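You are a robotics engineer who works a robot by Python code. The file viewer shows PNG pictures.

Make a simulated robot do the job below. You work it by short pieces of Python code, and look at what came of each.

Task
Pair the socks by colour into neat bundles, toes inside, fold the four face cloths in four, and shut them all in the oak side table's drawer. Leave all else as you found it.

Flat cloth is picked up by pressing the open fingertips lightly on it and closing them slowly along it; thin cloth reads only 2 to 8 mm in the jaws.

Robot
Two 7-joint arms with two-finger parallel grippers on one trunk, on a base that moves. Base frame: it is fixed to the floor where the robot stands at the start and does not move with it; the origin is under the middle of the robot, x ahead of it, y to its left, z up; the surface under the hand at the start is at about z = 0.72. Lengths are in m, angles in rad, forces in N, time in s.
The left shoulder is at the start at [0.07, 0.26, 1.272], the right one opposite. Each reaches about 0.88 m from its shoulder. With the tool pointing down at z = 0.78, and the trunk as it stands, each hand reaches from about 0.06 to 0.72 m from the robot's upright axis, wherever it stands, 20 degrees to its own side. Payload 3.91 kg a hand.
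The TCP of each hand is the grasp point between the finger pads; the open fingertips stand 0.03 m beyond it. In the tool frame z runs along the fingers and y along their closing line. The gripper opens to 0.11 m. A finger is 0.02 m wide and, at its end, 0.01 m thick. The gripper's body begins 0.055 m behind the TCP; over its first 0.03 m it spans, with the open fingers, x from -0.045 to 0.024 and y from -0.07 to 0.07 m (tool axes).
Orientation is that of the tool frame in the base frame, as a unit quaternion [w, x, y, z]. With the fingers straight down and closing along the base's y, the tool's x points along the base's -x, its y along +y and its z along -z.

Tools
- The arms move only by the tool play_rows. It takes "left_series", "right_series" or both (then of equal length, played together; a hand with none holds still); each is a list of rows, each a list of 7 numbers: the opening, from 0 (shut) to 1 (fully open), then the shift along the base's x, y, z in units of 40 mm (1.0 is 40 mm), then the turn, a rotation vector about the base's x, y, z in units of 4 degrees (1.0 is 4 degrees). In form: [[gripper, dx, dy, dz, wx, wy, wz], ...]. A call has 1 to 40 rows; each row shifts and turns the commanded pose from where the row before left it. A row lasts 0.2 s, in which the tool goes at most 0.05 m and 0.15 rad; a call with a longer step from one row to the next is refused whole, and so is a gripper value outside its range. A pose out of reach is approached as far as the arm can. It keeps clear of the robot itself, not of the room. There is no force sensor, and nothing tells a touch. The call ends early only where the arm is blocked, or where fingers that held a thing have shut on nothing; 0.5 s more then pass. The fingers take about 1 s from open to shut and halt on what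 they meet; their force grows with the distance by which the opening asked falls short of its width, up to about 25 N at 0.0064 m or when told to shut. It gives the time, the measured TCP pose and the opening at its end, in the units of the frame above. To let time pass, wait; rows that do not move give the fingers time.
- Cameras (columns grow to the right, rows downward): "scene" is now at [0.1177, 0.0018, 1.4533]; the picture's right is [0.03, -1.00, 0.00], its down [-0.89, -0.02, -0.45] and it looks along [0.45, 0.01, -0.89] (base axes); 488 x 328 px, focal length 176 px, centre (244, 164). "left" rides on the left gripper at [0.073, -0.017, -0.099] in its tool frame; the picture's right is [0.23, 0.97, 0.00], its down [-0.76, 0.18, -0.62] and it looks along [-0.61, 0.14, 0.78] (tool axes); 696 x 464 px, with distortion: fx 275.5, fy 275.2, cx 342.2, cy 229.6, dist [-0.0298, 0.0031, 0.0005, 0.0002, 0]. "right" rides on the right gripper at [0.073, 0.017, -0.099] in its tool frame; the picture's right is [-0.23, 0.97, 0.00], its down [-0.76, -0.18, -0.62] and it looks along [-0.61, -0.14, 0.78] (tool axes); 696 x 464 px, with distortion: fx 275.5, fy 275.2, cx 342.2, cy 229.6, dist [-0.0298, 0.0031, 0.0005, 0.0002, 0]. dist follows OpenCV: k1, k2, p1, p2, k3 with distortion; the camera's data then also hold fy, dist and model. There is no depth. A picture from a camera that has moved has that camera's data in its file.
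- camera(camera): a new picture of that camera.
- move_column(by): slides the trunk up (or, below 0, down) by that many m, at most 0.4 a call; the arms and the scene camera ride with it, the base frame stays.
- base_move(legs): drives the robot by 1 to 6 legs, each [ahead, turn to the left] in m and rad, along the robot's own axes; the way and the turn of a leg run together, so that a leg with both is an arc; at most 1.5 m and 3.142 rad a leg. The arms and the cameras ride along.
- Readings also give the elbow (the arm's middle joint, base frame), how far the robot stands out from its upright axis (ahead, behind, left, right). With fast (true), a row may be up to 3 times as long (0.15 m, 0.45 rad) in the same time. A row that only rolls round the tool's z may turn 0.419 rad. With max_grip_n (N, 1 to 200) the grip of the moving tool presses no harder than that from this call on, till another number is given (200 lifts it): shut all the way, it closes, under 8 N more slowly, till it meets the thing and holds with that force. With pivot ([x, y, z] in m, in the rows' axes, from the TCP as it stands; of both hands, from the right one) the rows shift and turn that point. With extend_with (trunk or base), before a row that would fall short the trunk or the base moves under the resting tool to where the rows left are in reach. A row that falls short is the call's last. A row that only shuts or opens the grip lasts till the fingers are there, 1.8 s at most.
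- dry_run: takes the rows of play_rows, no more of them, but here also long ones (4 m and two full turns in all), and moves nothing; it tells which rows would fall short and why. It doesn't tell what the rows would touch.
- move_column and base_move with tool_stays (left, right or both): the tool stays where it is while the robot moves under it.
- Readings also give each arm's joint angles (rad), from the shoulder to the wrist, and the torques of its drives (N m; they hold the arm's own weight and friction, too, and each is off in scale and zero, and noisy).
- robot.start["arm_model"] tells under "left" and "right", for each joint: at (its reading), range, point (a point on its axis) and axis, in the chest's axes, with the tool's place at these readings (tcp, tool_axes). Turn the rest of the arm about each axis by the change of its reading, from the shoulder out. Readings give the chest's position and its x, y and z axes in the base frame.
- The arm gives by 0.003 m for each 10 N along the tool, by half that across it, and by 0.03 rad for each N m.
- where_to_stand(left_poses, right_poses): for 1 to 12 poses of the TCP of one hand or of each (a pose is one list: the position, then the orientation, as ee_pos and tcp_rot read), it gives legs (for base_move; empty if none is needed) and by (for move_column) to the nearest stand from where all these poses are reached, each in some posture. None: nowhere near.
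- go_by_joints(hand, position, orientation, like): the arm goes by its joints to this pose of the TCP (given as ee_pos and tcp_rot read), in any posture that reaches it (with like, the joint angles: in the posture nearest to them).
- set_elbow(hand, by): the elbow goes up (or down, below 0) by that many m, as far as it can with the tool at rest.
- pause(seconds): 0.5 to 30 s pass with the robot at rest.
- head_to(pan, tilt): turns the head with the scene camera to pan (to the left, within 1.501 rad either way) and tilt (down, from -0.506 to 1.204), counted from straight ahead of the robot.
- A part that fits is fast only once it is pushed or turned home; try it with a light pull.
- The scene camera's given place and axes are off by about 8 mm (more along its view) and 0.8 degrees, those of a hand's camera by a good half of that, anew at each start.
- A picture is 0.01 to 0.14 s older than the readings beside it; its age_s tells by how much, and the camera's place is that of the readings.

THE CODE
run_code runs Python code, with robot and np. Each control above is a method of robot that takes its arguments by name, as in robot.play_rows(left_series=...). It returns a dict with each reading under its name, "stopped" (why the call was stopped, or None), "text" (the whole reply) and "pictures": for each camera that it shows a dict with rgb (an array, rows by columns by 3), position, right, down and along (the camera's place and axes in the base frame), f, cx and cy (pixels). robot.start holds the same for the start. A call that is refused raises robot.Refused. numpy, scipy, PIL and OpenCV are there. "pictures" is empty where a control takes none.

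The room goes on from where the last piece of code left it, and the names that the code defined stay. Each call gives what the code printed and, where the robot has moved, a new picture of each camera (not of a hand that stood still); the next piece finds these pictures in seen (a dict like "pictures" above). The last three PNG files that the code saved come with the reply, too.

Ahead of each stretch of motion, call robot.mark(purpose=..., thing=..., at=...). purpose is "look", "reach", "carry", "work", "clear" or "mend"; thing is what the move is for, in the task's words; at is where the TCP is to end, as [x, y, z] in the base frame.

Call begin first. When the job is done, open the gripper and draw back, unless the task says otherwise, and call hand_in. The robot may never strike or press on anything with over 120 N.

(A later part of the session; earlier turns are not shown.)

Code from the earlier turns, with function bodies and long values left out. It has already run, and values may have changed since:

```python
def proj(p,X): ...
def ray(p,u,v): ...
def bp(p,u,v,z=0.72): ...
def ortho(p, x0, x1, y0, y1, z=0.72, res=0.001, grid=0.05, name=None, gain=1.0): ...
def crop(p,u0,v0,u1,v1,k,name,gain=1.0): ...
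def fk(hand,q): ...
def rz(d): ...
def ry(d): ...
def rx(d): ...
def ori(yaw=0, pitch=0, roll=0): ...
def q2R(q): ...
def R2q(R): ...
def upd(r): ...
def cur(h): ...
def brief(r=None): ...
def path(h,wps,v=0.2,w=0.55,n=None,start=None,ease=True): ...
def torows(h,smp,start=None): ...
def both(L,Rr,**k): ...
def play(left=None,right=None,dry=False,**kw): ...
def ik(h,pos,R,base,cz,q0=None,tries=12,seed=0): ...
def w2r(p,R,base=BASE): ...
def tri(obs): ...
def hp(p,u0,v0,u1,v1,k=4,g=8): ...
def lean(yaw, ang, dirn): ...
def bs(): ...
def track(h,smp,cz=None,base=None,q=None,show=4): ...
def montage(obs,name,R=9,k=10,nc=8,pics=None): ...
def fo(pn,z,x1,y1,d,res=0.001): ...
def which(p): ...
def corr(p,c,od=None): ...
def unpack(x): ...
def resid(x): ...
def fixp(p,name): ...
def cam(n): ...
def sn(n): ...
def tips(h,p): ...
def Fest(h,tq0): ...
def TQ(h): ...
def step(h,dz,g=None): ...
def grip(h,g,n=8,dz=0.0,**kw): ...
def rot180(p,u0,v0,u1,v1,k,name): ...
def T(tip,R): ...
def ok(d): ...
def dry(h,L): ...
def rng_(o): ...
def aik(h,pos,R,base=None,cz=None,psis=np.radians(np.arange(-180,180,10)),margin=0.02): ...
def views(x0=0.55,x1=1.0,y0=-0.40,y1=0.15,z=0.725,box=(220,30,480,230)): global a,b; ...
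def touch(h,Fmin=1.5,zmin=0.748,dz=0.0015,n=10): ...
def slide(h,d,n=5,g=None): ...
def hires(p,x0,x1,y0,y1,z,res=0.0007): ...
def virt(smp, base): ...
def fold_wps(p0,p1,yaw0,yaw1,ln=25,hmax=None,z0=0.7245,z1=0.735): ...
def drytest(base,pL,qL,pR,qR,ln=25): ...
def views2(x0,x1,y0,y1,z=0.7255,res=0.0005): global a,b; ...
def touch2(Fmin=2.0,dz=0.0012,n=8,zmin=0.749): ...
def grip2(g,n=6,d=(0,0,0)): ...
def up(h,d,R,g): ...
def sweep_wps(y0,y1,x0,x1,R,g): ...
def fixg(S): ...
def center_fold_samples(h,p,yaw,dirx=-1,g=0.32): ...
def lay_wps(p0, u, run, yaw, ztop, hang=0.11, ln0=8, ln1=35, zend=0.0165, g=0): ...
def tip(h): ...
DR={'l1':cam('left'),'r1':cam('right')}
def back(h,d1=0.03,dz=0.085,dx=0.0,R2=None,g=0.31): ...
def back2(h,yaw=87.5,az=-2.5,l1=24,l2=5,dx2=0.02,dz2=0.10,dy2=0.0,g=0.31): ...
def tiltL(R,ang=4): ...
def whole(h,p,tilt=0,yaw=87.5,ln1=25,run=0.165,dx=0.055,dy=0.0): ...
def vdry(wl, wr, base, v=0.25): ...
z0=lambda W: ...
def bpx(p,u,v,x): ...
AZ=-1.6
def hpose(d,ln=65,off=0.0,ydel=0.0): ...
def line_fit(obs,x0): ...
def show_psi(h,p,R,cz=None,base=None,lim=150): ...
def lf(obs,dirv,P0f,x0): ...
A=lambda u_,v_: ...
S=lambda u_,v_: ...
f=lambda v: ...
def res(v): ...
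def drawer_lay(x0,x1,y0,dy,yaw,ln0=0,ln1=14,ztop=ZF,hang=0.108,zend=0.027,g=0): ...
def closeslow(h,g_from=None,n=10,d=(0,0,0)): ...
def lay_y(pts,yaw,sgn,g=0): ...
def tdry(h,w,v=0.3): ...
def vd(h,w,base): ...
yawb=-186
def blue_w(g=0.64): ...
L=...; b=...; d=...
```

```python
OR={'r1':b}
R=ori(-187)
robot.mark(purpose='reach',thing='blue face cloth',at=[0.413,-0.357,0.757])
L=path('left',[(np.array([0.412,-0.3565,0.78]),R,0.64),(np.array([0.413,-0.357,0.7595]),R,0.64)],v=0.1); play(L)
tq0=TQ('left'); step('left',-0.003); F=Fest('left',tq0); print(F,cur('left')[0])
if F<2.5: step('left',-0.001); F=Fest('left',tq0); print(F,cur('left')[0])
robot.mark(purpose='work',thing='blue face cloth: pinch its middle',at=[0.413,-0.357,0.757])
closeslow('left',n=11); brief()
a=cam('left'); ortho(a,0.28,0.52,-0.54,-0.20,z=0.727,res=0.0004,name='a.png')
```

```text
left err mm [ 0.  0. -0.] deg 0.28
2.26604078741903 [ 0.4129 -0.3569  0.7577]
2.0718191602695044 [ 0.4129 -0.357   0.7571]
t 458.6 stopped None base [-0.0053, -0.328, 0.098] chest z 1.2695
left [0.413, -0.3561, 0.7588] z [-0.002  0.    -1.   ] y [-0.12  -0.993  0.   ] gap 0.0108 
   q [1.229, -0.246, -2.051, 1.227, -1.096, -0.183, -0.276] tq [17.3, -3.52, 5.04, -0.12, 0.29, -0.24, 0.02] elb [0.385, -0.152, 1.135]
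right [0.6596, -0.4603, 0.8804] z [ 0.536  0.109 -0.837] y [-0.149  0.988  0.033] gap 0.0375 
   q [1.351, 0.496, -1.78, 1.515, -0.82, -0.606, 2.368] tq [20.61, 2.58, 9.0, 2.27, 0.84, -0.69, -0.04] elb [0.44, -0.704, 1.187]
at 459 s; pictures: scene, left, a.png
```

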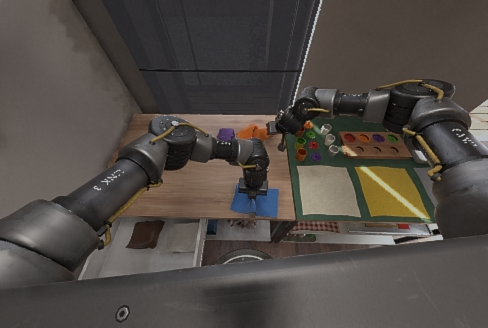

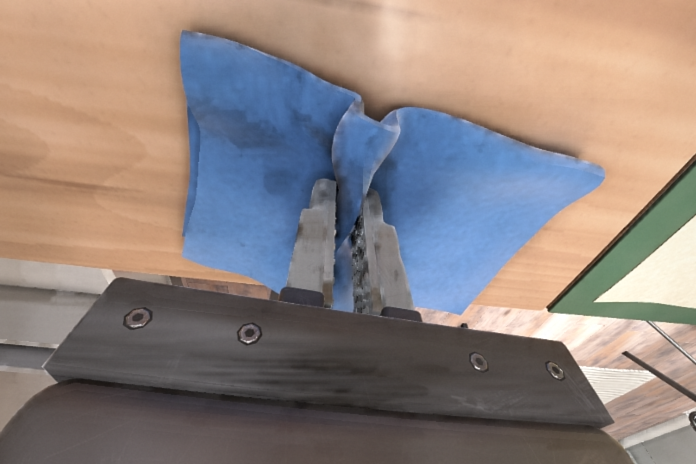

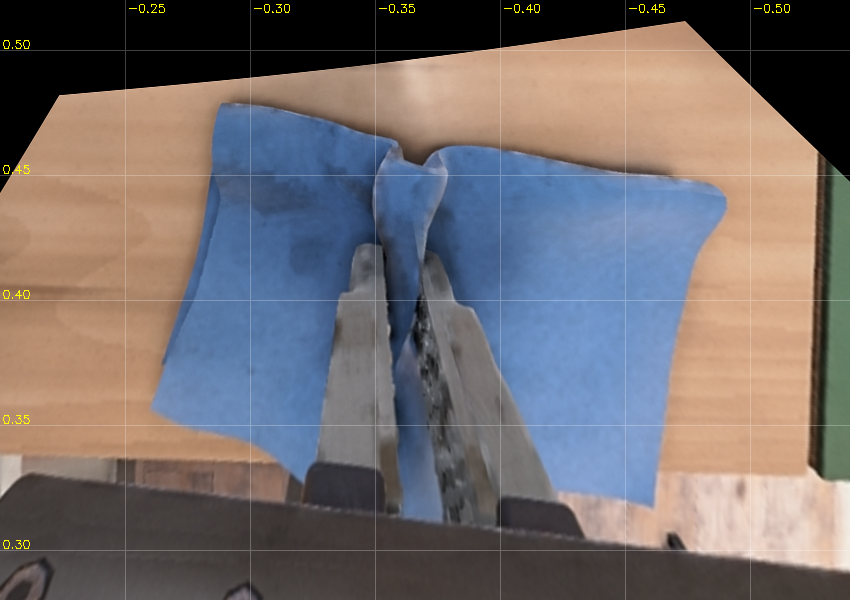

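```python
robot.mark(purpose='carry',thing='blue face cloth',at=[0.182,0.255,0.765])
R2=ori(AZ-180)
L=path('left',[(np.array([0.413,-0.357,0.828]),R,0),(np.array([0.405,-0.335,0.878]),R,0),(np.array([0.33,-0.02,0.875]),R2,0),(np.array([0.20,0.21,0.835]),R2,0),(np.array([0.183,0.255,0.768]),R2,0)],v=0.19)
d=play(L,dry=True)
if ok(d):
    play(L); brief()
    a=cam('left'); crop(a,220,20,480,300,3,'a.png')
    s=cam('scene'); crop(s,50,170,220,290,6,'c.png',1.6)
```

```text
dry: [26] every row is in reach
left err mm [-1.2 -0.6 -3.8] deg 0.16
t 464.3 stopped None base [-0.0053, -0.328, 0.098] chest z 1.2701
left [0.1818, 0.2544, 0.7642] z [ 0.002  0.002 -1.   ] y [-0.028 -1.    -0.002] gap 0.0097 
   q [1.166, 1.45, -2.187, 1.817, -0.571, -0.258, -1.452] tq [7.12, 8.91, 4.69, 0.95, -0.04, -0.09, 0.11] elb [0.062, 0.311, 1.226]
right [0.6601, -0.4601, 0.8801] z [ 0.536  0.109 -0.837] y [-0.149  0.988  0.033] gap 0.0375 
   q [1.349, 0.496, -1.78, 1.513, -0.819, -0.606, 2.367] tq [20.28, 1.99, 9.35, 1.97, 0.86, -0.68, -0.03] elb [0.44, -0.704, 1.188]
at 465 s; pictures: scene, left, a.png, c.png
```

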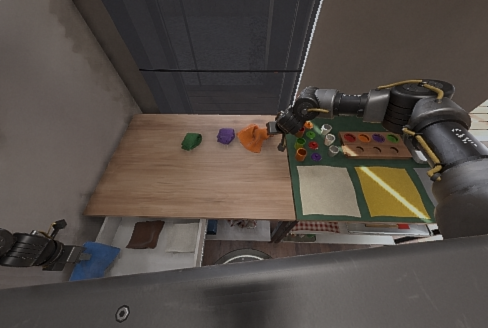

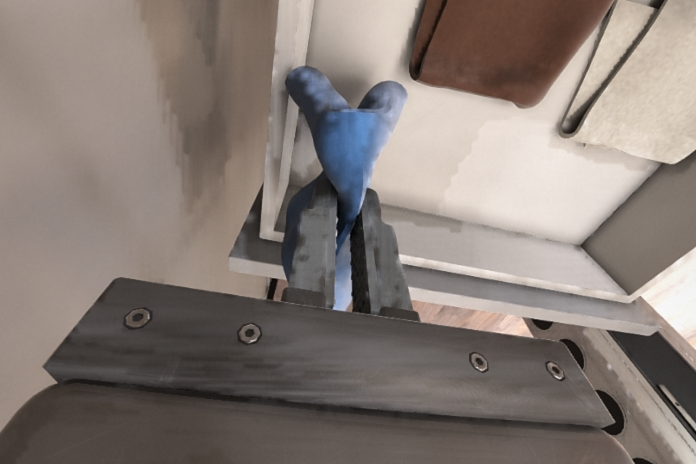

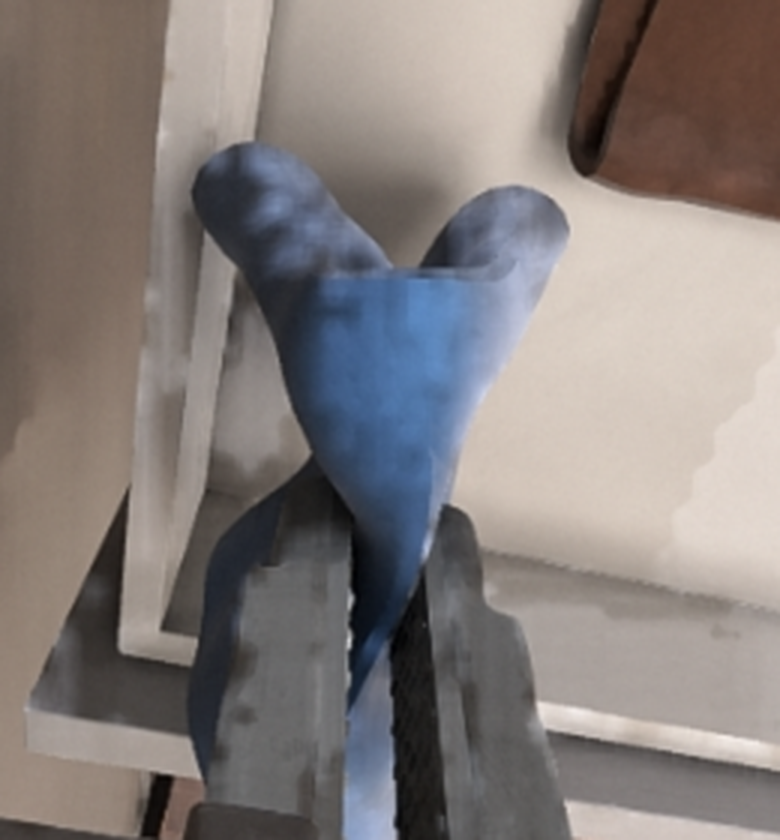

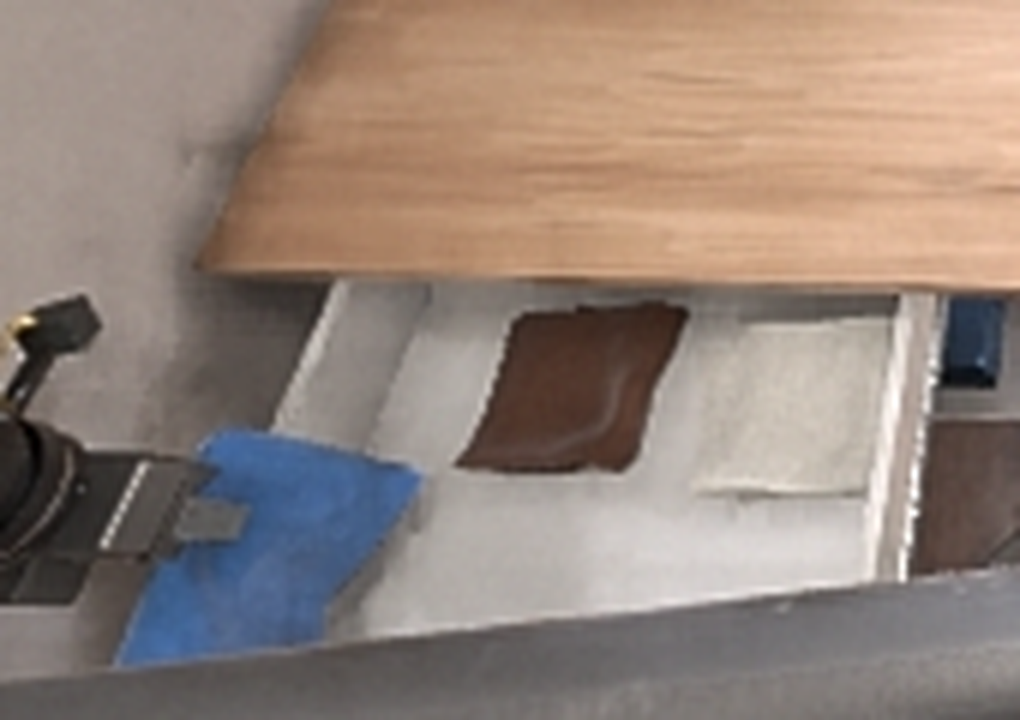

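```python
DR['l11']=a
robot.mark(purpose='carry',thing='blue face cloth: lay it folded in the drawer',at=[0.173,0.095,0.63])
w=lay_y([(0.180,0.243,0.712,14),(0.178,0.224,0.682,24),(0.175,0.176,0.654,29),(0.173,0.135,0.626,32),(0.172,0.106,0.602,33)],AZ-180,-1)
L=path('left',w,v=0.11)
d=play(L,dry=True)
if ok(d):
    play(L); brief()
    a=cam('left'); crop(a,120,0,560,300,2,'b.png')
```

```text
dry: [13] every row is in reach
left err mm [ 0.9 -0.3  0.3] deg 0.44
t 467.5 stopped None base [-0.0053, -0.328, 0.098] chest z 1.2695
left [0.1724, 0.0894, 0.6275] z [ 0.021  0.541 -0.841] y [-0.027 -0.84  -0.541] gap 0.0097 
   q [0.672, 0.59, -2.042, 1.59, -1.255, -1.086, -0.319] tq [10.23, 6.36, 2.23, 3.27, -0.83, -0.15, -0.06] elb [0.216, 0.14, 1.002]
right [0.6601, -0.4599, 0.88] z [ 0.536  0.109 -0.837] y [-0.149  0.988  0.033] gap 0.0375 
   q [1.351, 0.496, -1.78, 1.513, -0.82, -0.606, 2.368] tq [20.62, 2.89, 9.19, 2.02, 0.89, -0.68, -0.06] elb [0.441, -0.704, 1.187]
at 468 s; pictures: scene, left, b.png
```

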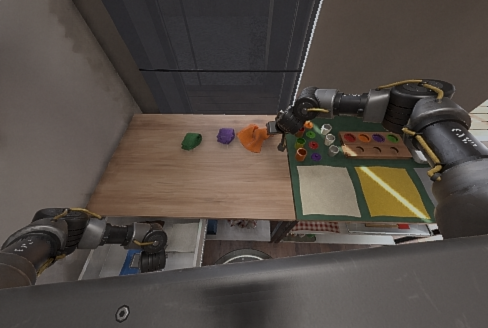

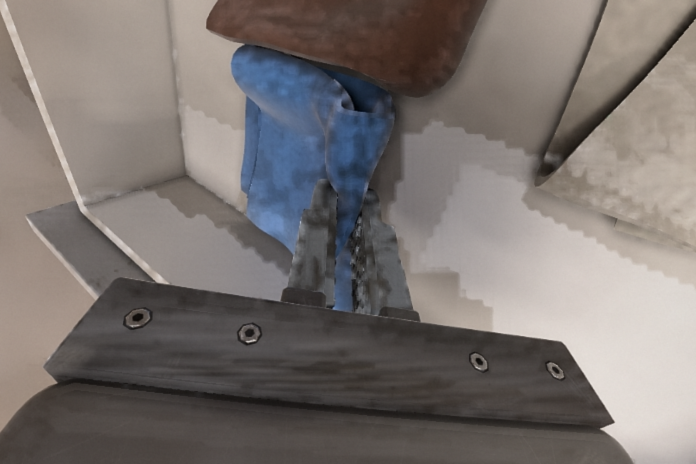

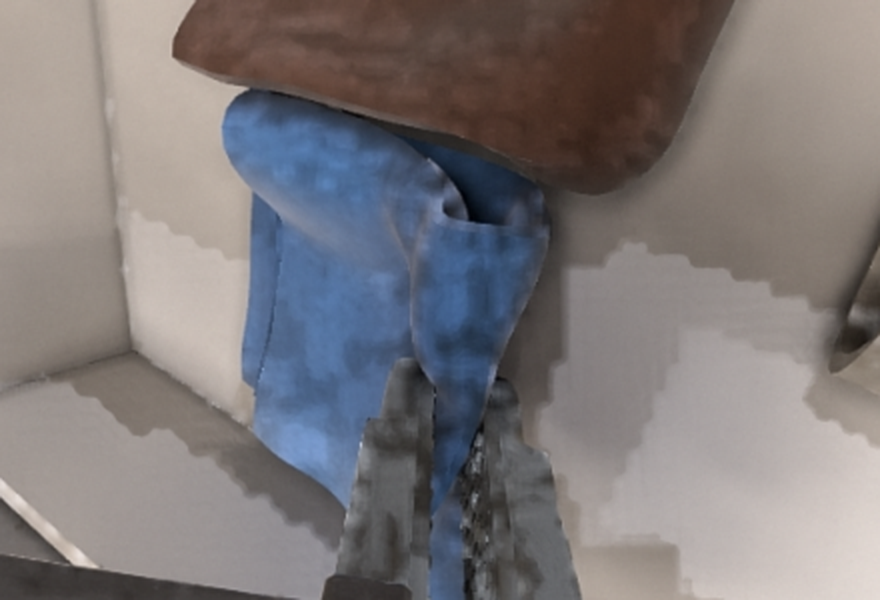

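```python
robot.mark(purpose='clear',thing='blue face cloth',at=[0.20,0.07,0.77])
grip('left',0.24,n=2,dz=0.002)
w=lay_y([(0.172,0.086,0.622,30),(0.175,0.076,0.665,15),(0.20,0.07,0.735,3)],AZ-180,-1,g=0.26)
L=path('left',w,v=0.12); d=play(L,dry=True)
if ok(d):
    play(L); brief()
    a=cam('left'); ortho(a,0.05,0.30,-0.13,0.31,z=0.59,res=0.0004,name='a.png',gain=1.1)
```

```text
dry: [8] every row is in reach
left err mm [ 0.2 -0.   0.4] deg 0.29
t 470.1 stopped None base [-0.0053, -0.328, 0.096] chest z 1.2695
left [0.2002, 0.0684, 0.7654] z [-0.003  0.054 -0.999] y [-0.028 -0.998 -0.054] gap 0.0267 
   q [0.963, 1.089, -1.951, 2.183, -0.929, -0.759, -0.777] tq [9.51, 7.89, 3.95, 3.65, -0.19, 0.01, -0.05] elb [0.167, 0.27, 1.146]
right [0.6602, -0.4602, 0.8799] z [ 0.536  0.111 -0.837] y [-0.15   0.988  0.035] gap 0.0375 
   q [1.351, 0.496, -1.78, 1.513, -0.82, -0.606, 2.368] tq [20.79, 2.35, 9.3, 1.99, 0.84, -0.69, 0.02] elb [0.44, -0.704, 1.187]
at 470 s; pictures: scene, left, a.png
```

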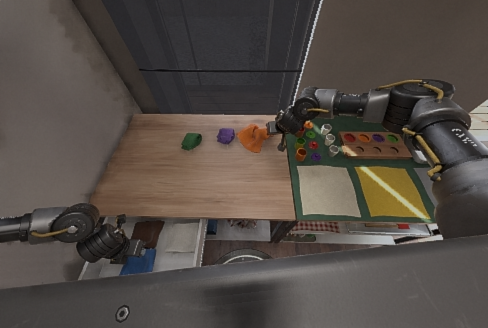

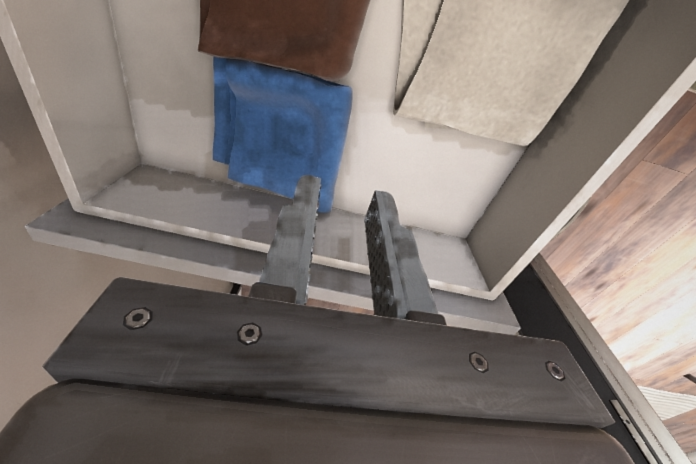

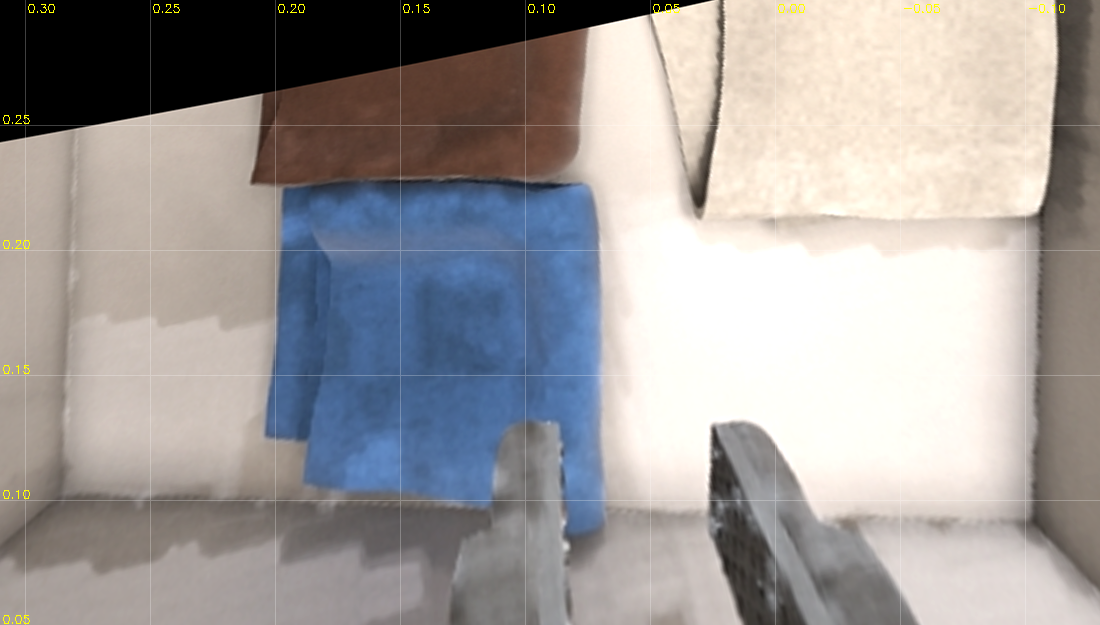

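```python
DR['l12']=a
def sock_w(c,yaw,az,ln,slot,ln2,g=0.9):
    R=lean(yaw,ln,az); R2=rx(8)@lean(AZ-180,ln2,AZ)
    return [(T([c[0]-0.02,c[1],0.80],R),R,g),(T([c[0],c[1],0.726],R),R,g),(T([c[0]-0.02,c[1],0.77],R),R,g),(T([0.42,0.15,0.775],R2),R2,g),(T([slot[0]-0.02,slot[1],0.75],R2),R2,g),(T([slot[0],slot[1],0.585],R2),R2,g)]
for base in [(-0.005,-0.328,-10,1.2),(-0.005,-0.328,-10,1.24),(-0.005,-0.328,-4,1.2),(0.02,-0.33,-8,1.22)]:
    pre=[(np.array([0.28,0.04,0.83]),lean(-190,10,0),0.9)]
    vd('left',pre+sock_w((0.73,-0.04),-200,-20,20,(0.285,0.248),18),base)
    vd('left',pre+sock_w((0.76,-0.222),-182,-2,24,(0.16,0.248),10),base)
```

```text
(-10, 1.2) left 21 left hand would fall short: row 2, 3 (row 2: joint 4 at its end (1 is at the shoulder); short by 0.024 m and 0.035 rad; another posture of the arm reaches the last pose; with extend_with the robot looks for a place from which the rows are in reach)
(-10, 1.2) left 26 left hand would fall short: row 2, 3, 4, 5, 26 (row 2: joint 4 at its end (1 is at the shoulder); short by 0.018 m and 0.017 rad; another posture of the arm reaches the last pose; with extend_with the robot looks for a place from which the rows are in reach)
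(-10, 1.24) left 20 every row is in reach
(-10, 1.24) left 25 every row is in reach
(-4, 1.2) left 20 left hand would fall short: row 2, 3 (row 2: joint 4 at its end (1 is at the shoulder); short by 0.016 m and 0.017 rad; another posture of the arm reaches the last pose; with extend_with the robot looks for a place from which the rows are in reach)
(-4, 1.2) left 25 left hand would fall short: row 2, 3, 25 (row 2: joint 4 at its end (1 is at the shoulder); short by 0.016 m and 0.017 rad; another posture of the arm reaches the last pose; with extend_with the robot looks for a place from which the rows are in reach)
(-8, 1.22) left 21 left hand would fall short: row 2, 3 (row 2: joint 4 at its end (1 is at the shoulder); short by 0.019 m and 0.035 rad; another posture of the arm reaches the last pose; with extend_with the robot looks for a place from which the rows are in reach)
(-8, 1.22) left 26 left hand would fall short: row 2, 3, 4, 25, 26 (row 2: joint 4 at its end (1 is at the shoulder); short by 0.018 m and 0.035 rad; another posture of the arm reaches the last pose; with extend_with the robot looks for a place from which the rows are in reach)
at 470 s; pictures: scene
```

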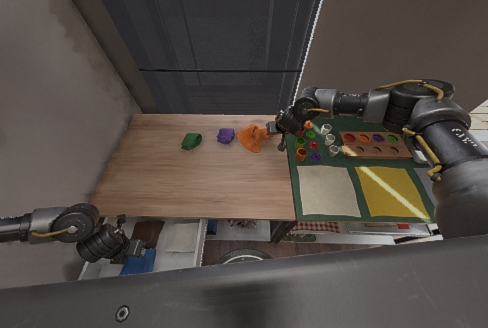

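```python
robot.mark(purpose='reach',thing='green sock bundle',at=[0.71,-0.035,0.82])
L=path('left',[(np.array([0.25,0.07,0.825]),lean(-183,5,0),0.6),(np.array([0.52,0.11,0.86]),lean(-184,18,-4),1.0)],v=0.2)
d=play(L,dry=True)
if ok(d):
    play(L); upd(robot.base_move(legs=[[0,-0.27]],tool_stays='right')); upd(robot.move_column(by=-0.03)); brief()
    R=lean(-200,20,-20)
    L=path('left',[(T([0.715,-0.035,0.795],R),R,1.0)],v=0.16); d=play(L,dry=True)
    if ok(d):
        play(L); brief()
        a=cam('left'); ortho(a,0.62,0.84,-0.16,0.08,z=0.735,res=0.0003,name='a.png',gain=1.2)
```

```text
dry: [11] every row is in reach
left err mm [-0.7  0.1  0.4] deg 0.31
t 477.8 stopped None base [-0.0031, -0.3305, -0.176] chest z 1.2399
left [0.6165, -0.0442, 0.8306] z [ 0.296 -0.107 -0.949] y [-0.332 -0.943  0.002] gap 0.1077 
   q [1.306, 0.925, -1.721, 1.607, -0.918, -0.312, -1.145] tq [18.79, 3.8, 7.84, 0.25, 0.75, -0.17, -0.07] elb [0.397, 0.151, 1.169]
right [0.6606, -0.4584, 0.8501] z [ 0.536  0.114 -0.837] y [-0.154  0.987  0.036] gap 0.0375 
   q [1.344, 0.098, -1.775, 1.141, -0.775, -0.449, 2.164] tq [22.17, 0.65, 8.44, 1.61, 1.11, -0.49, -0.1] elb [0.382, -0.669, 1.148]
dry: [4] every row is in reach
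left err mm [ 1.1 -0.3 -1.1] deg 0.35
t 479.0 stopped None base [-0.0031, -0.3305, -0.176] chest z 1.2399
left [0.7065, -0.0318, 0.8221] z [ 0.318 -0.122 -0.94 ] y [-0.343 -0.939  0.006] gap 0.1077 
   q [1.312, 0.766, -1.719, 1.161, -0.853, -0.112, -1.374] tq [22.23, 3.61, 7.33, 0.23, 0.91, -0.09, 0.01] elb [0.429, 0.102, 1.16]
right [0.6609, -0.4584, 0.8497] z [ 0.536  0.111 -0.837] y [-0.152  0.988  0.034] gap 0.0375 
   q [1.344, 0.098, -1.775, 1.141, -0.775, -0.449, 2.164] tq [22.05, 0.63, 8.41, 1.53, 1.09, -0.52, -0.05] elb [0.382, -0.669, 1.148]
at 479 s; pictures: scene, right, left, a.png
```

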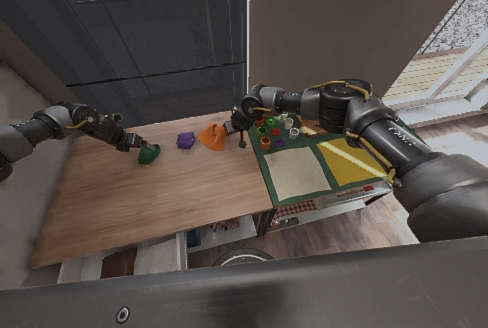

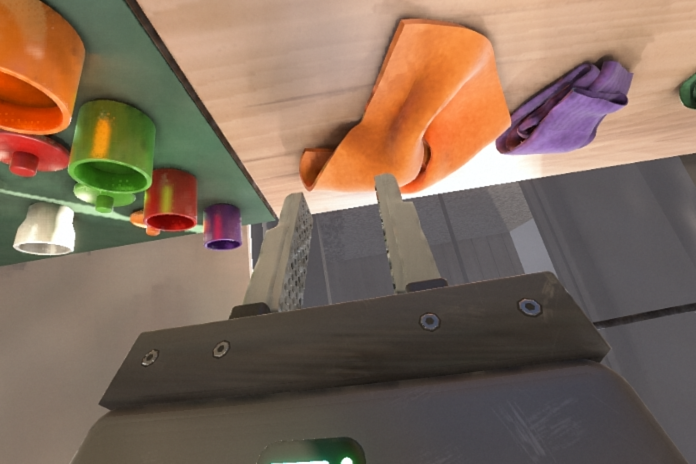

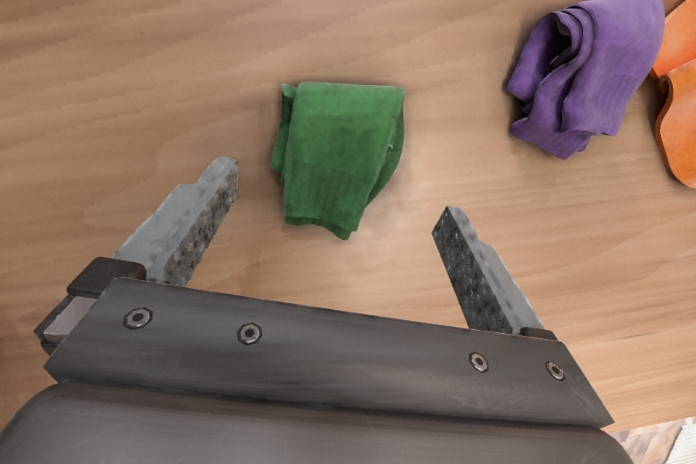

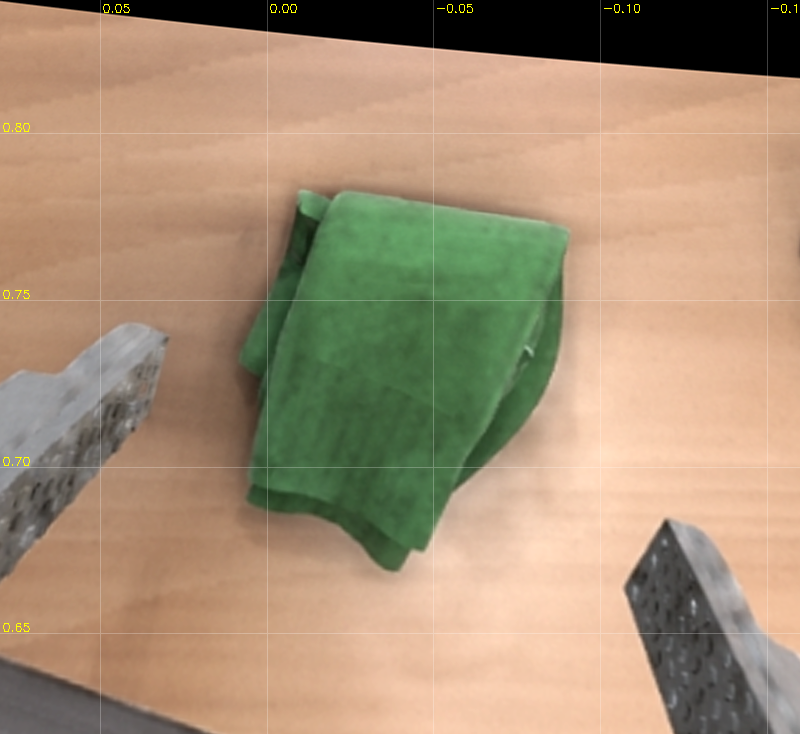

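```python
R=lean(-197,20,-17)
robot.mark(purpose='reach',thing='green sock bundle',at=list(map(float,T([0.742,-0.042,0.726],R))))
L=path('left',[(T([0.735,-0.040,0.757],R),R,1.0),(T([0.742,-0.042,0.7262],R),R,1.0)],v=0.09); d=play(L,dry=True)
if ok(d):
    play(L); a0=cam('left'); crop(a0,180,40,540,300,2,'b.png',1.2)
    robot.mark(purpose='work',thing='green sock bundle: grip it lightly',at=list(map(float,cur('left')[0])))
    grip('left',0.55,n=5); brief()
    a=cam('left'); crop(a,180,40,540,300,3,'a.png',1.2)
```

```text
dry: [5] every row is in reach
left err mm [-0.5  0.6  0.4] deg 0.2
t 487.8 stopped None base [-0.0031, -0.3305, -0.176] chest z 1.2399
left [0.7317, -0.0387, 0.7543] z [ 0.327 -0.093 -0.941] y [-0.294 -0.956 -0.007] gap 0.0608 
   q [1.201, 0.583, -1.749, 0.803, -0.74, -0.019, -1.442] tq [23.45, 3.49, 5.58, -0.92, 0.81, -0.04, -0.01] elb [0.444, 0.041, 1.114]
right [0.6609, -0.4584, 0.8496] z [ 0.536  0.114 -0.837] y [-0.154  0.987  0.036] gap 0.0375 
   q [1.342, 0.098, -1.775, 1.141, -0.775, -0.449, 2.164] tq [22.16, 0.51, 8.38, 1.76, 1.01, -0.58, -0.04] elb [0.382, -0.669, 1.148]
at 488 s; pictures: scene, left, b.png, a.png
```

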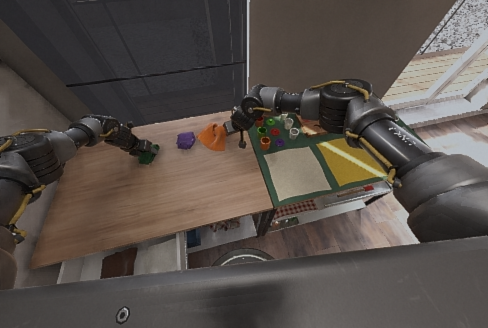

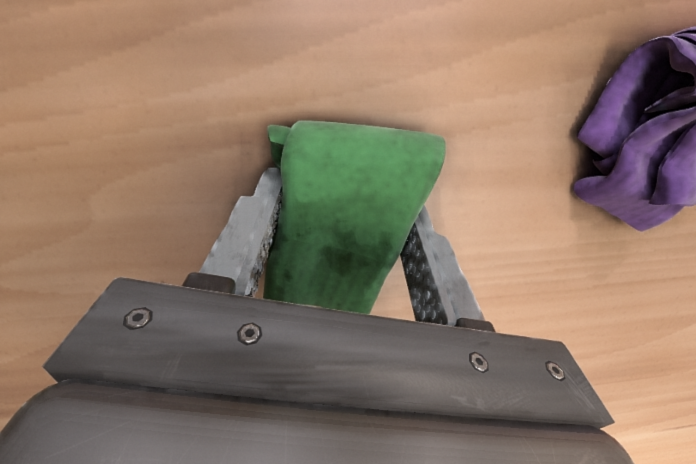

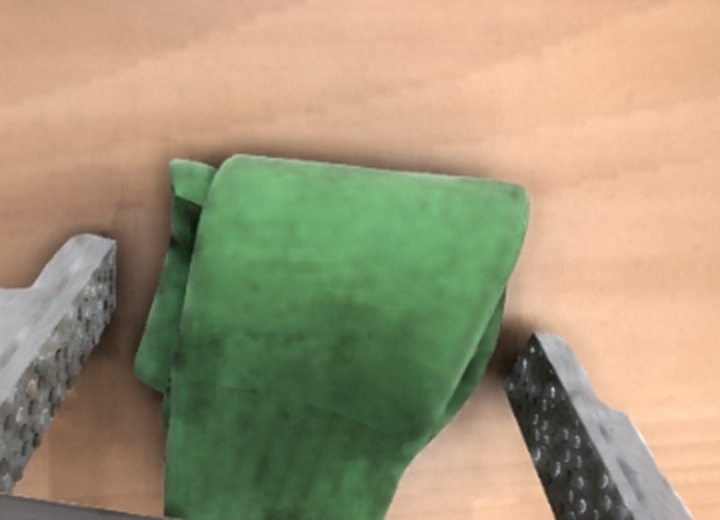

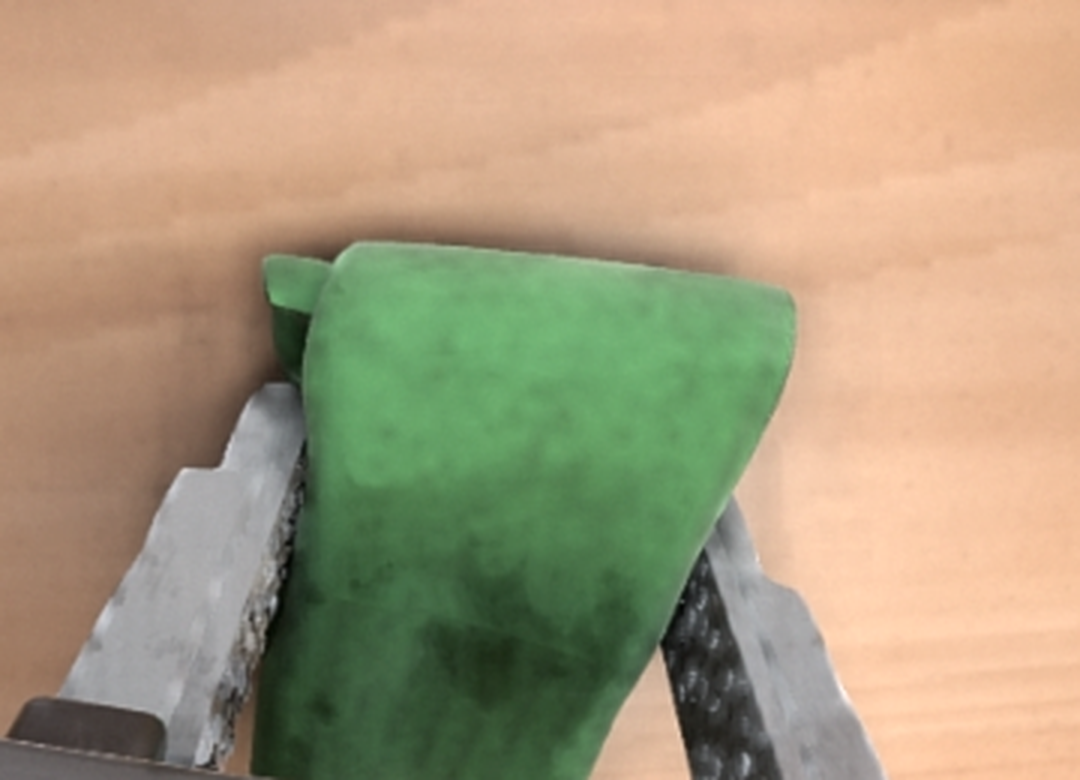

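```python
grip('left',0.47,n=2)
robot.mark(purpose='carry',thing='green sock bundle',at=[0.27,0.245,0.62])
a0=cam('left'); crop(a0,180,40,540,300,2,'b.png',1.2)
L=path('left',[(T([0.735,-0.04,0.76],R),R,0.47)],v=0.06); play(L); brief()
a=cam('left'); crop(a,180,40,540,300,2,'a.png',1.2)
s=cam('scene'); crop(s,110,120,190,180,12,'c.png',1.8)
```

```text
left err mm [-0.3 -0.4 -0.4] deg 0.28
t 490.4 stopped None base [-0.0031, -0.3305, -0.176] chest z 1.2399
left [0.7249, -0.0374, 0.7878] z [ 0.331 -0.102 -0.938] y [-0.293 -0.956 -0.   ] gap 0.0508 
   q [1.25, 0.668, -1.721, 0.976, -0.792, -0.086, -1.393] tq [23.53, 3.06, 6.39, -0.81, 0.72, 0.01, -0.06] elb [0.439, 0.07, 1.136]
right [0.661, -0.4583, 0.8496] z [ 0.536  0.111 -0.837] y [-0.152  0.988  0.034] gap 0.0375 
   q [1.342, 0.096, -1.775, 1.14, -0.775, -0.447, 2.162] tq [21.71, 0.07, 8.43, 1.61, 1.06, -0.57, -0.04] elb [0.382, -0.669, 1.148]
at 491 s; pictures: scene, left, b.png, a.png, c.png
```

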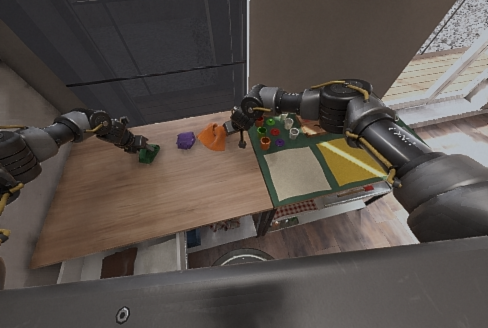

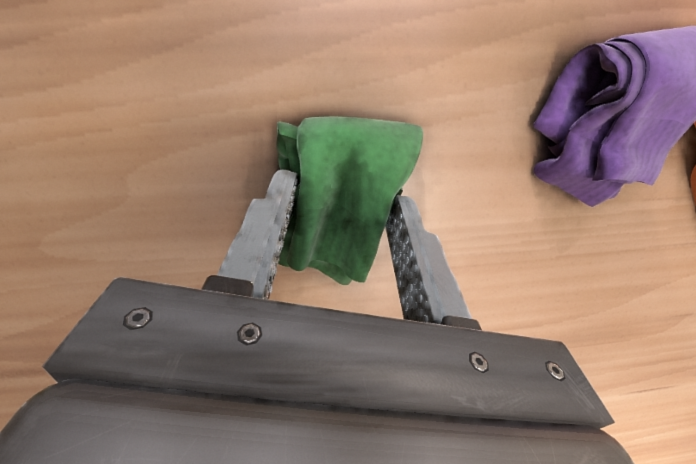

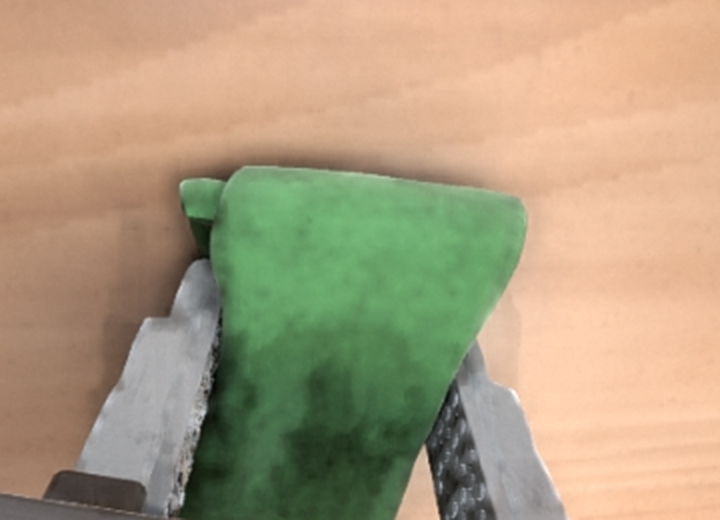

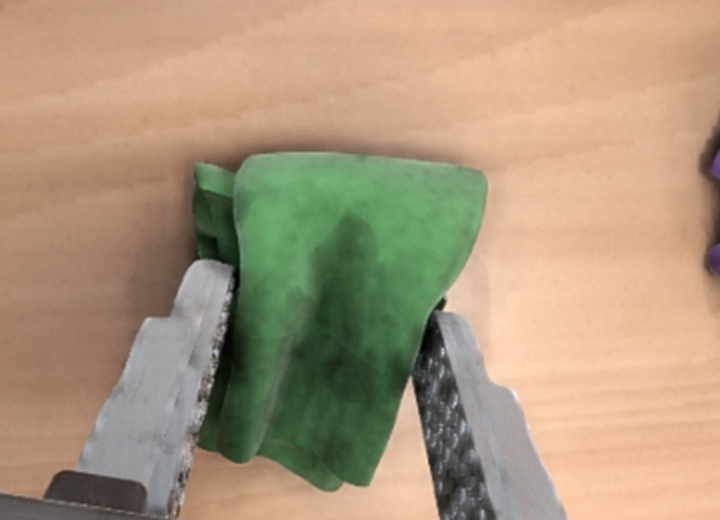

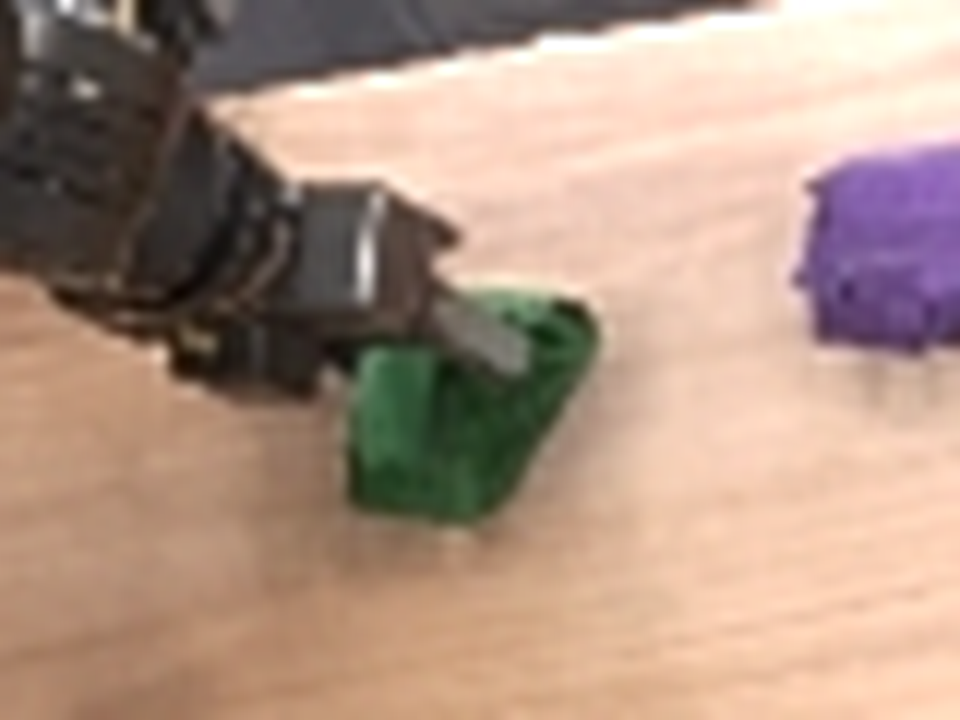

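```python
def press_R(yaw,ln,az): return lean(yaw,ln,az)
def side_pose(y,d=0.0,z=0.7305,ln=58,yaw=-91.6):
    R=lean(yaw,ln,AZ); xe=0.3365+0.028*y
    return T([xe-0.006-d*np.sin(np.radians(ln)),y,z+d*np.cos(np.radians(ln))],R),R
def slot_pose(x,y,z,ln=40,yaw=AZ):
    R=lean(yaw,ln,90+AZ); return T([x,y,z],R),R
for ye in (0.0,0.08,0.15):
    R0_=lean(-197,14,-17)
    w=[(T([0.738,-0.037,0.743],R0_),R0_,0.28),(T([0.56,ye*0.5-0.02,0.743],lean(-145,5,-10)),lean(-145,5,-10),0.28),(T([0.352,ye,0.743],ori(-91.6)),ori(-91.6),0.28),(T([0.335,ye,0.785],lean(-91.6,15,0)),lean(-91.6,15,0),0.4)]
    w+=[side_pose(ye,0.06)+(0.5,),side_pose(ye)+(0.5,)]
    tdry('left',w)
    w2=[(T([0.29,ye+0.03,0.75],lean(-70,55,20)),lean(-70,55,20),0.5),slot_pose(0.27,0.22,0.70)+(0.5,),slot_pose(0.283,0.245,0.60)+(0.5,)]
    L=path('left',w+w2,v=0.3,w=0.7)[2::3]
    print('  ',robot.dry_run(left_series=torows('left',L))['text'][:250],len(L))
```

```text
left 27 every row is in reach
   every row is in reach 14
left 27 every row is in reach
   every row is in reach 14
left 27 every row is in reach
   every row is in reach 14
at 491 s; pictures: scene
```

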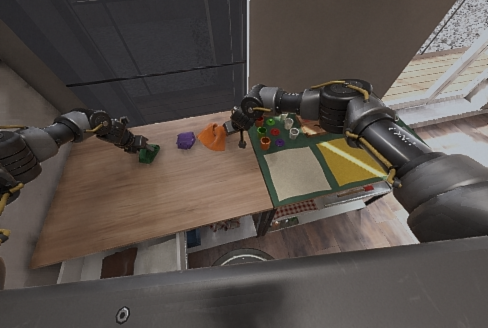

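```python
robot.mark(purpose='mend',thing='green sock bundle: fingertips on top to slide it',at=[0.73,-0.035,0.775])
R0_=lean(-197,14,-17)
L=path('left',[(T([0.735,-0.04,0.764],R),R,0.62),(T([0.735,-0.039,0.782],R0_),R0_,0.55),(T([0.736,-0.038,0.778],R0_),R0_,0.26)],n=6)
play(L); a=cam('left'); ortho(a,0.62,0.84,-0.16,0.08,z=0.738,res=0.0003,name='a.png',gain=1.2); brief()
```

```text
left err mm [-0.4  0.5 -0. ] deg 0.47
t 492.2 stopped None base [-0.0031, -0.3305, -0.176] chest z 1.2399
left [0.7287, -0.0354, 0.8071] z [ 0.228 -0.071 -0.971] y [-0.286 -0.958  0.003] gap 0.0289 
   q [1.316, 0.588, -1.751, 0.82, -0.951, 0.024, -1.415] tq [24.51, 3.21, 5.91, -0.72, 0.67, -0.12, -0.03] elb [0.456, 0.04, 1.151]
right [0.661, -0.458, 0.8494] z [ 0.536  0.111 -0.837] y [-0.152  0.988  0.034] gap 0.0375 
   q [1.342, 0.096, -1.775, 1.14, -0.775, -0.447, 2.162] tq [22.3, 0.87, 8.34, 1.63, 1.06, -0.56, -0.03] elb [0.382, -0.668, 1.148]
at 492 s; pictures: scene, left, a.png
```

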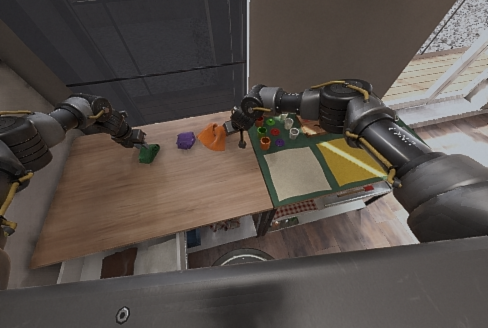

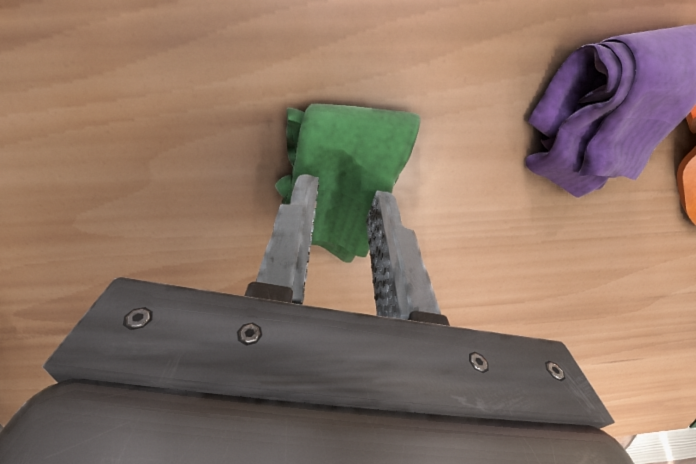

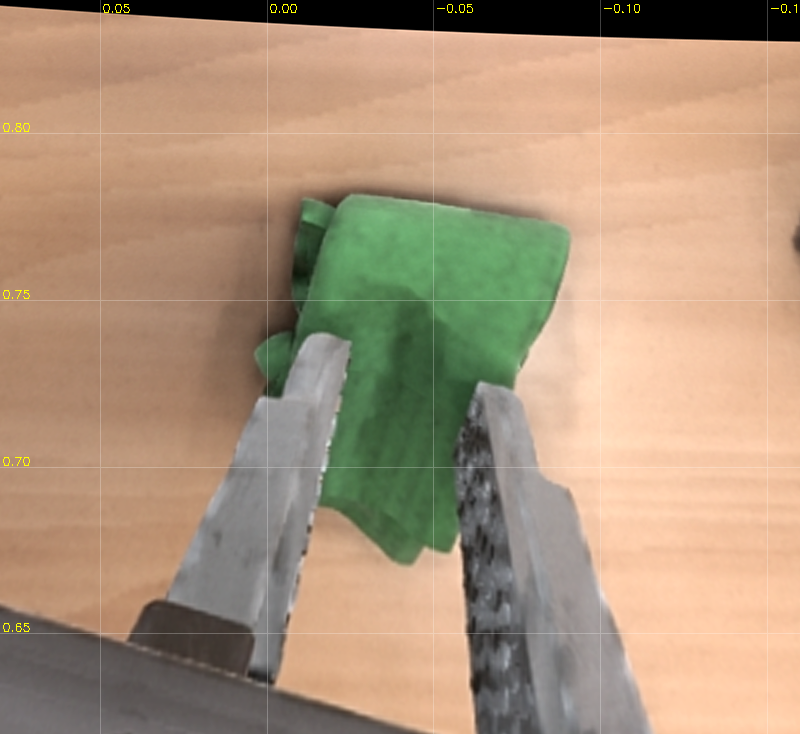

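```python
L=path('left',[(T([0.738,-0.040,0.754],R0_),R0_,0.26)],v=0.06); play(L)
tq0=touch('left',Fmin=1.8,zmin=0.767,dz=0.003,n=6); print(tip('left')); a=cam('left'); crop(a,180,40,540,300,2,'a.png',1.2)
```

```text
left err mm [-0.4 -0.6 -0.5] deg 0.47
touch [(np.float64(0.7801), 0.8), (np.float64(0.7772), 0.4), (np.float64(0.7743), 0.7), (np.float64(0.771), 0.1), (np.float64(0.7689), 2.1)]
[ 0.73807406 -0.04043933  0.73976263]
at 496 s; pictures: scene, left, a.png
```

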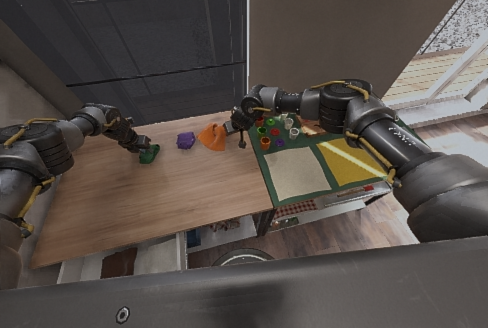

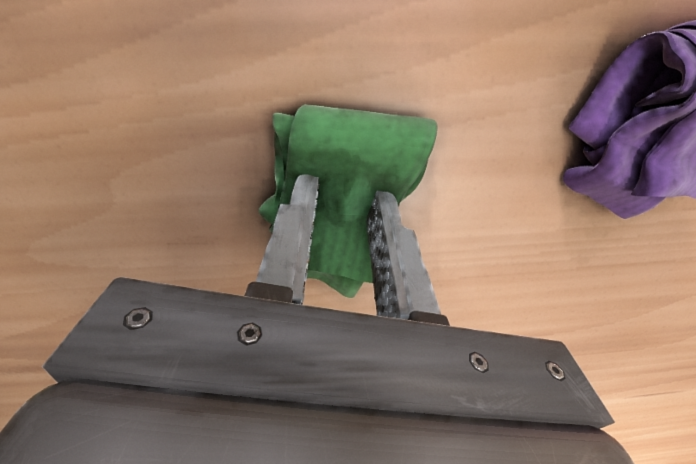

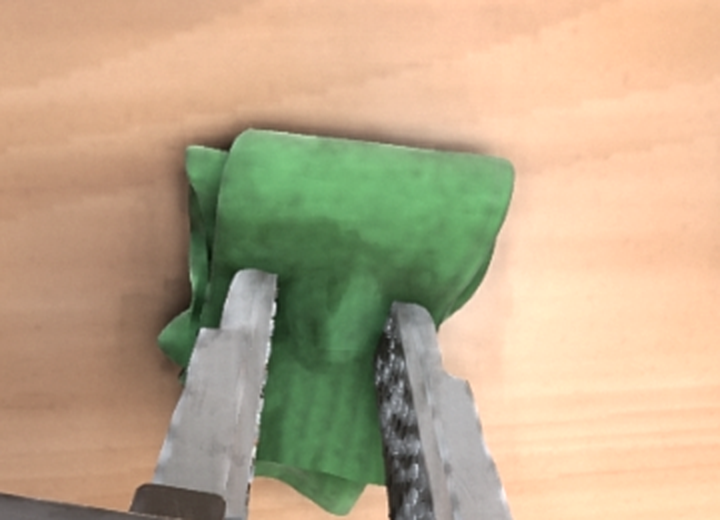

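```python
robot.mark(purpose='carry',thing='green sock bundle: slide it to the front edge',at=[0.351,0.06,0.769])
R1=lean(-160,6,-14); R2=lean(-125,2,-10)
L=path('left',[(T([0.62,-0.01,0.7395],R1),R1,0.26),(T([0.50,0.02,0.739],R2),R2,0.26)],v=0.11)
d=play(L,dry=True)
if ok(d):
    play(L); brief(); a=cam('left'); crop(a,180,40,540,300,2,'a.png',1.2)
```

```text
dry: [14] every row is in reach
left err mm [-0.3 -0.3 -0.1] deg 0.59
t 499.5 stopped None base [-0.0031, -0.3305, -0.176] chest z 1.2389
left [0.4987, 0.0199, 0.7689] z [ 0.044 -0.002 -0.999] y [ 0.819 -0.573  0.037] gap 0.0289 
   q [0.986, 1.033, -1.454, 1.689, -1.171, -0.358, 0.129] tq [14.11, 8.78, 6.96, 1.76, 0.01, 0.15, -0.06] elb [0.345, 0.186, 1.121]
right [0.661, -0.4583, 0.8493] z [ 0.536  0.114 -0.837] y [-0.154  0.987  0.036] gap 0.0375 
   q [1.344, 0.098, -1.775, 1.141, -0.777, -0.447, 2.164] tq [22.47, 0.34, 8.48, 1.72, 1.02, -0.57, -0.03] elb [0.382, -0.669, 1.148]
at 500 s; pictures: scene, left, a.png
```

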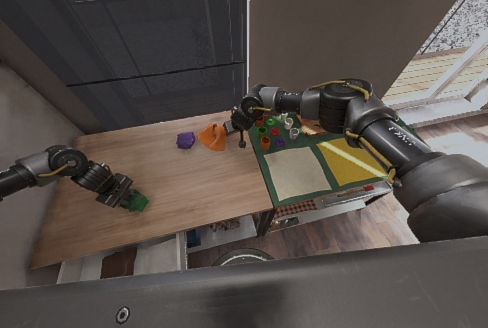

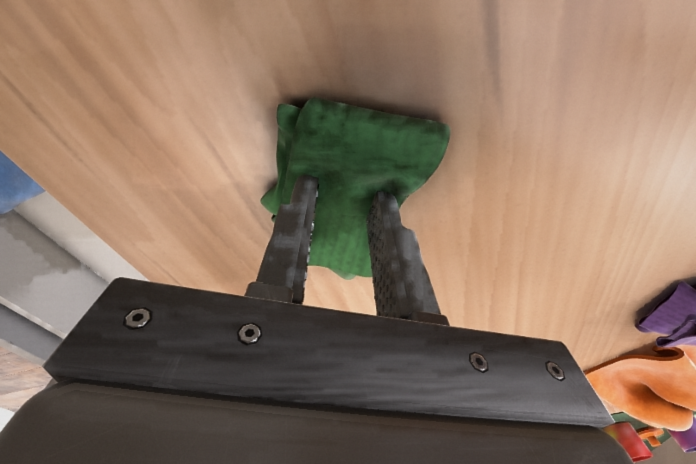

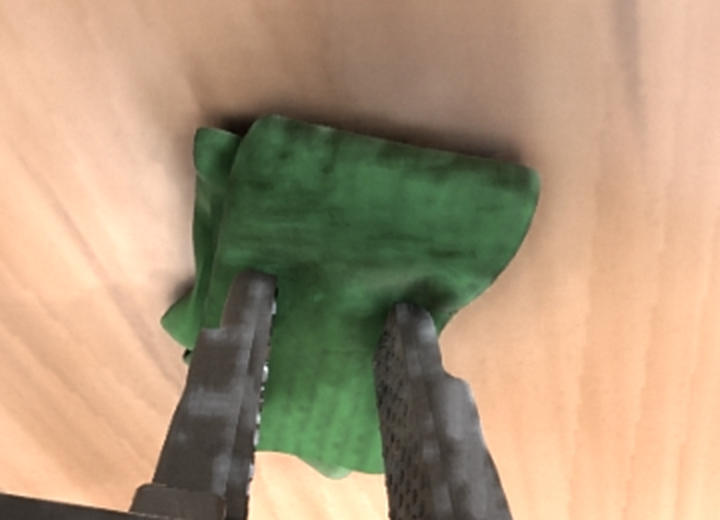

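```python
R3=ori(-91.6)
L=path('left',[(T([0.40,0.048,0.739],ori(-95)),ori(-95),0.26),(T([0.352,0.06,0.740],R3),R3,0.26)],v=0.09)
d=play(L,dry=True)
if ok(d):
    play(L); brief(); a=cam('left'); ortho(a,0.28,0.43,-0.03,0.15,z=0.732,res=0.0002,name='a.png',gain=1.4)
```

```text
dry: [11] every row is in reach
left err mm [-0.3  0.7 -0.6] deg 0.18
t 502.3 stopped None base [-0.0031, -0.3305, -0.176] chest z 1.2389
left [0.3517, 0.0607, 0.7694] z [ 0.001 -0.001 -1.   ] y [ 1.    -0.025  0.001] gap 0.0289 
   q [0.735, 1.306, -1.44, 2.084, -1.035, -0.496, 0.77] tq [7.68, 12.8, 5.16, 2.64, -0.03, -0.03, -0.03] elb [0.258, 0.25, 1.146]
right [0.6609, -0.4582, 0.8495] z [ 0.536  0.114 -0.837] y [-0.154  0.987  0.036] gap 0.0375 
   q [1.344, 0.098, -1.775, 1.141, -0.777, -0.447, 2.164] tq [22.45, 0.26, 8.55, 1.76, 1.01, -0.57, -0.06] elb [0.382, -0.669, 1.148]
at 502 s; pictures: scene, left, a.png
```

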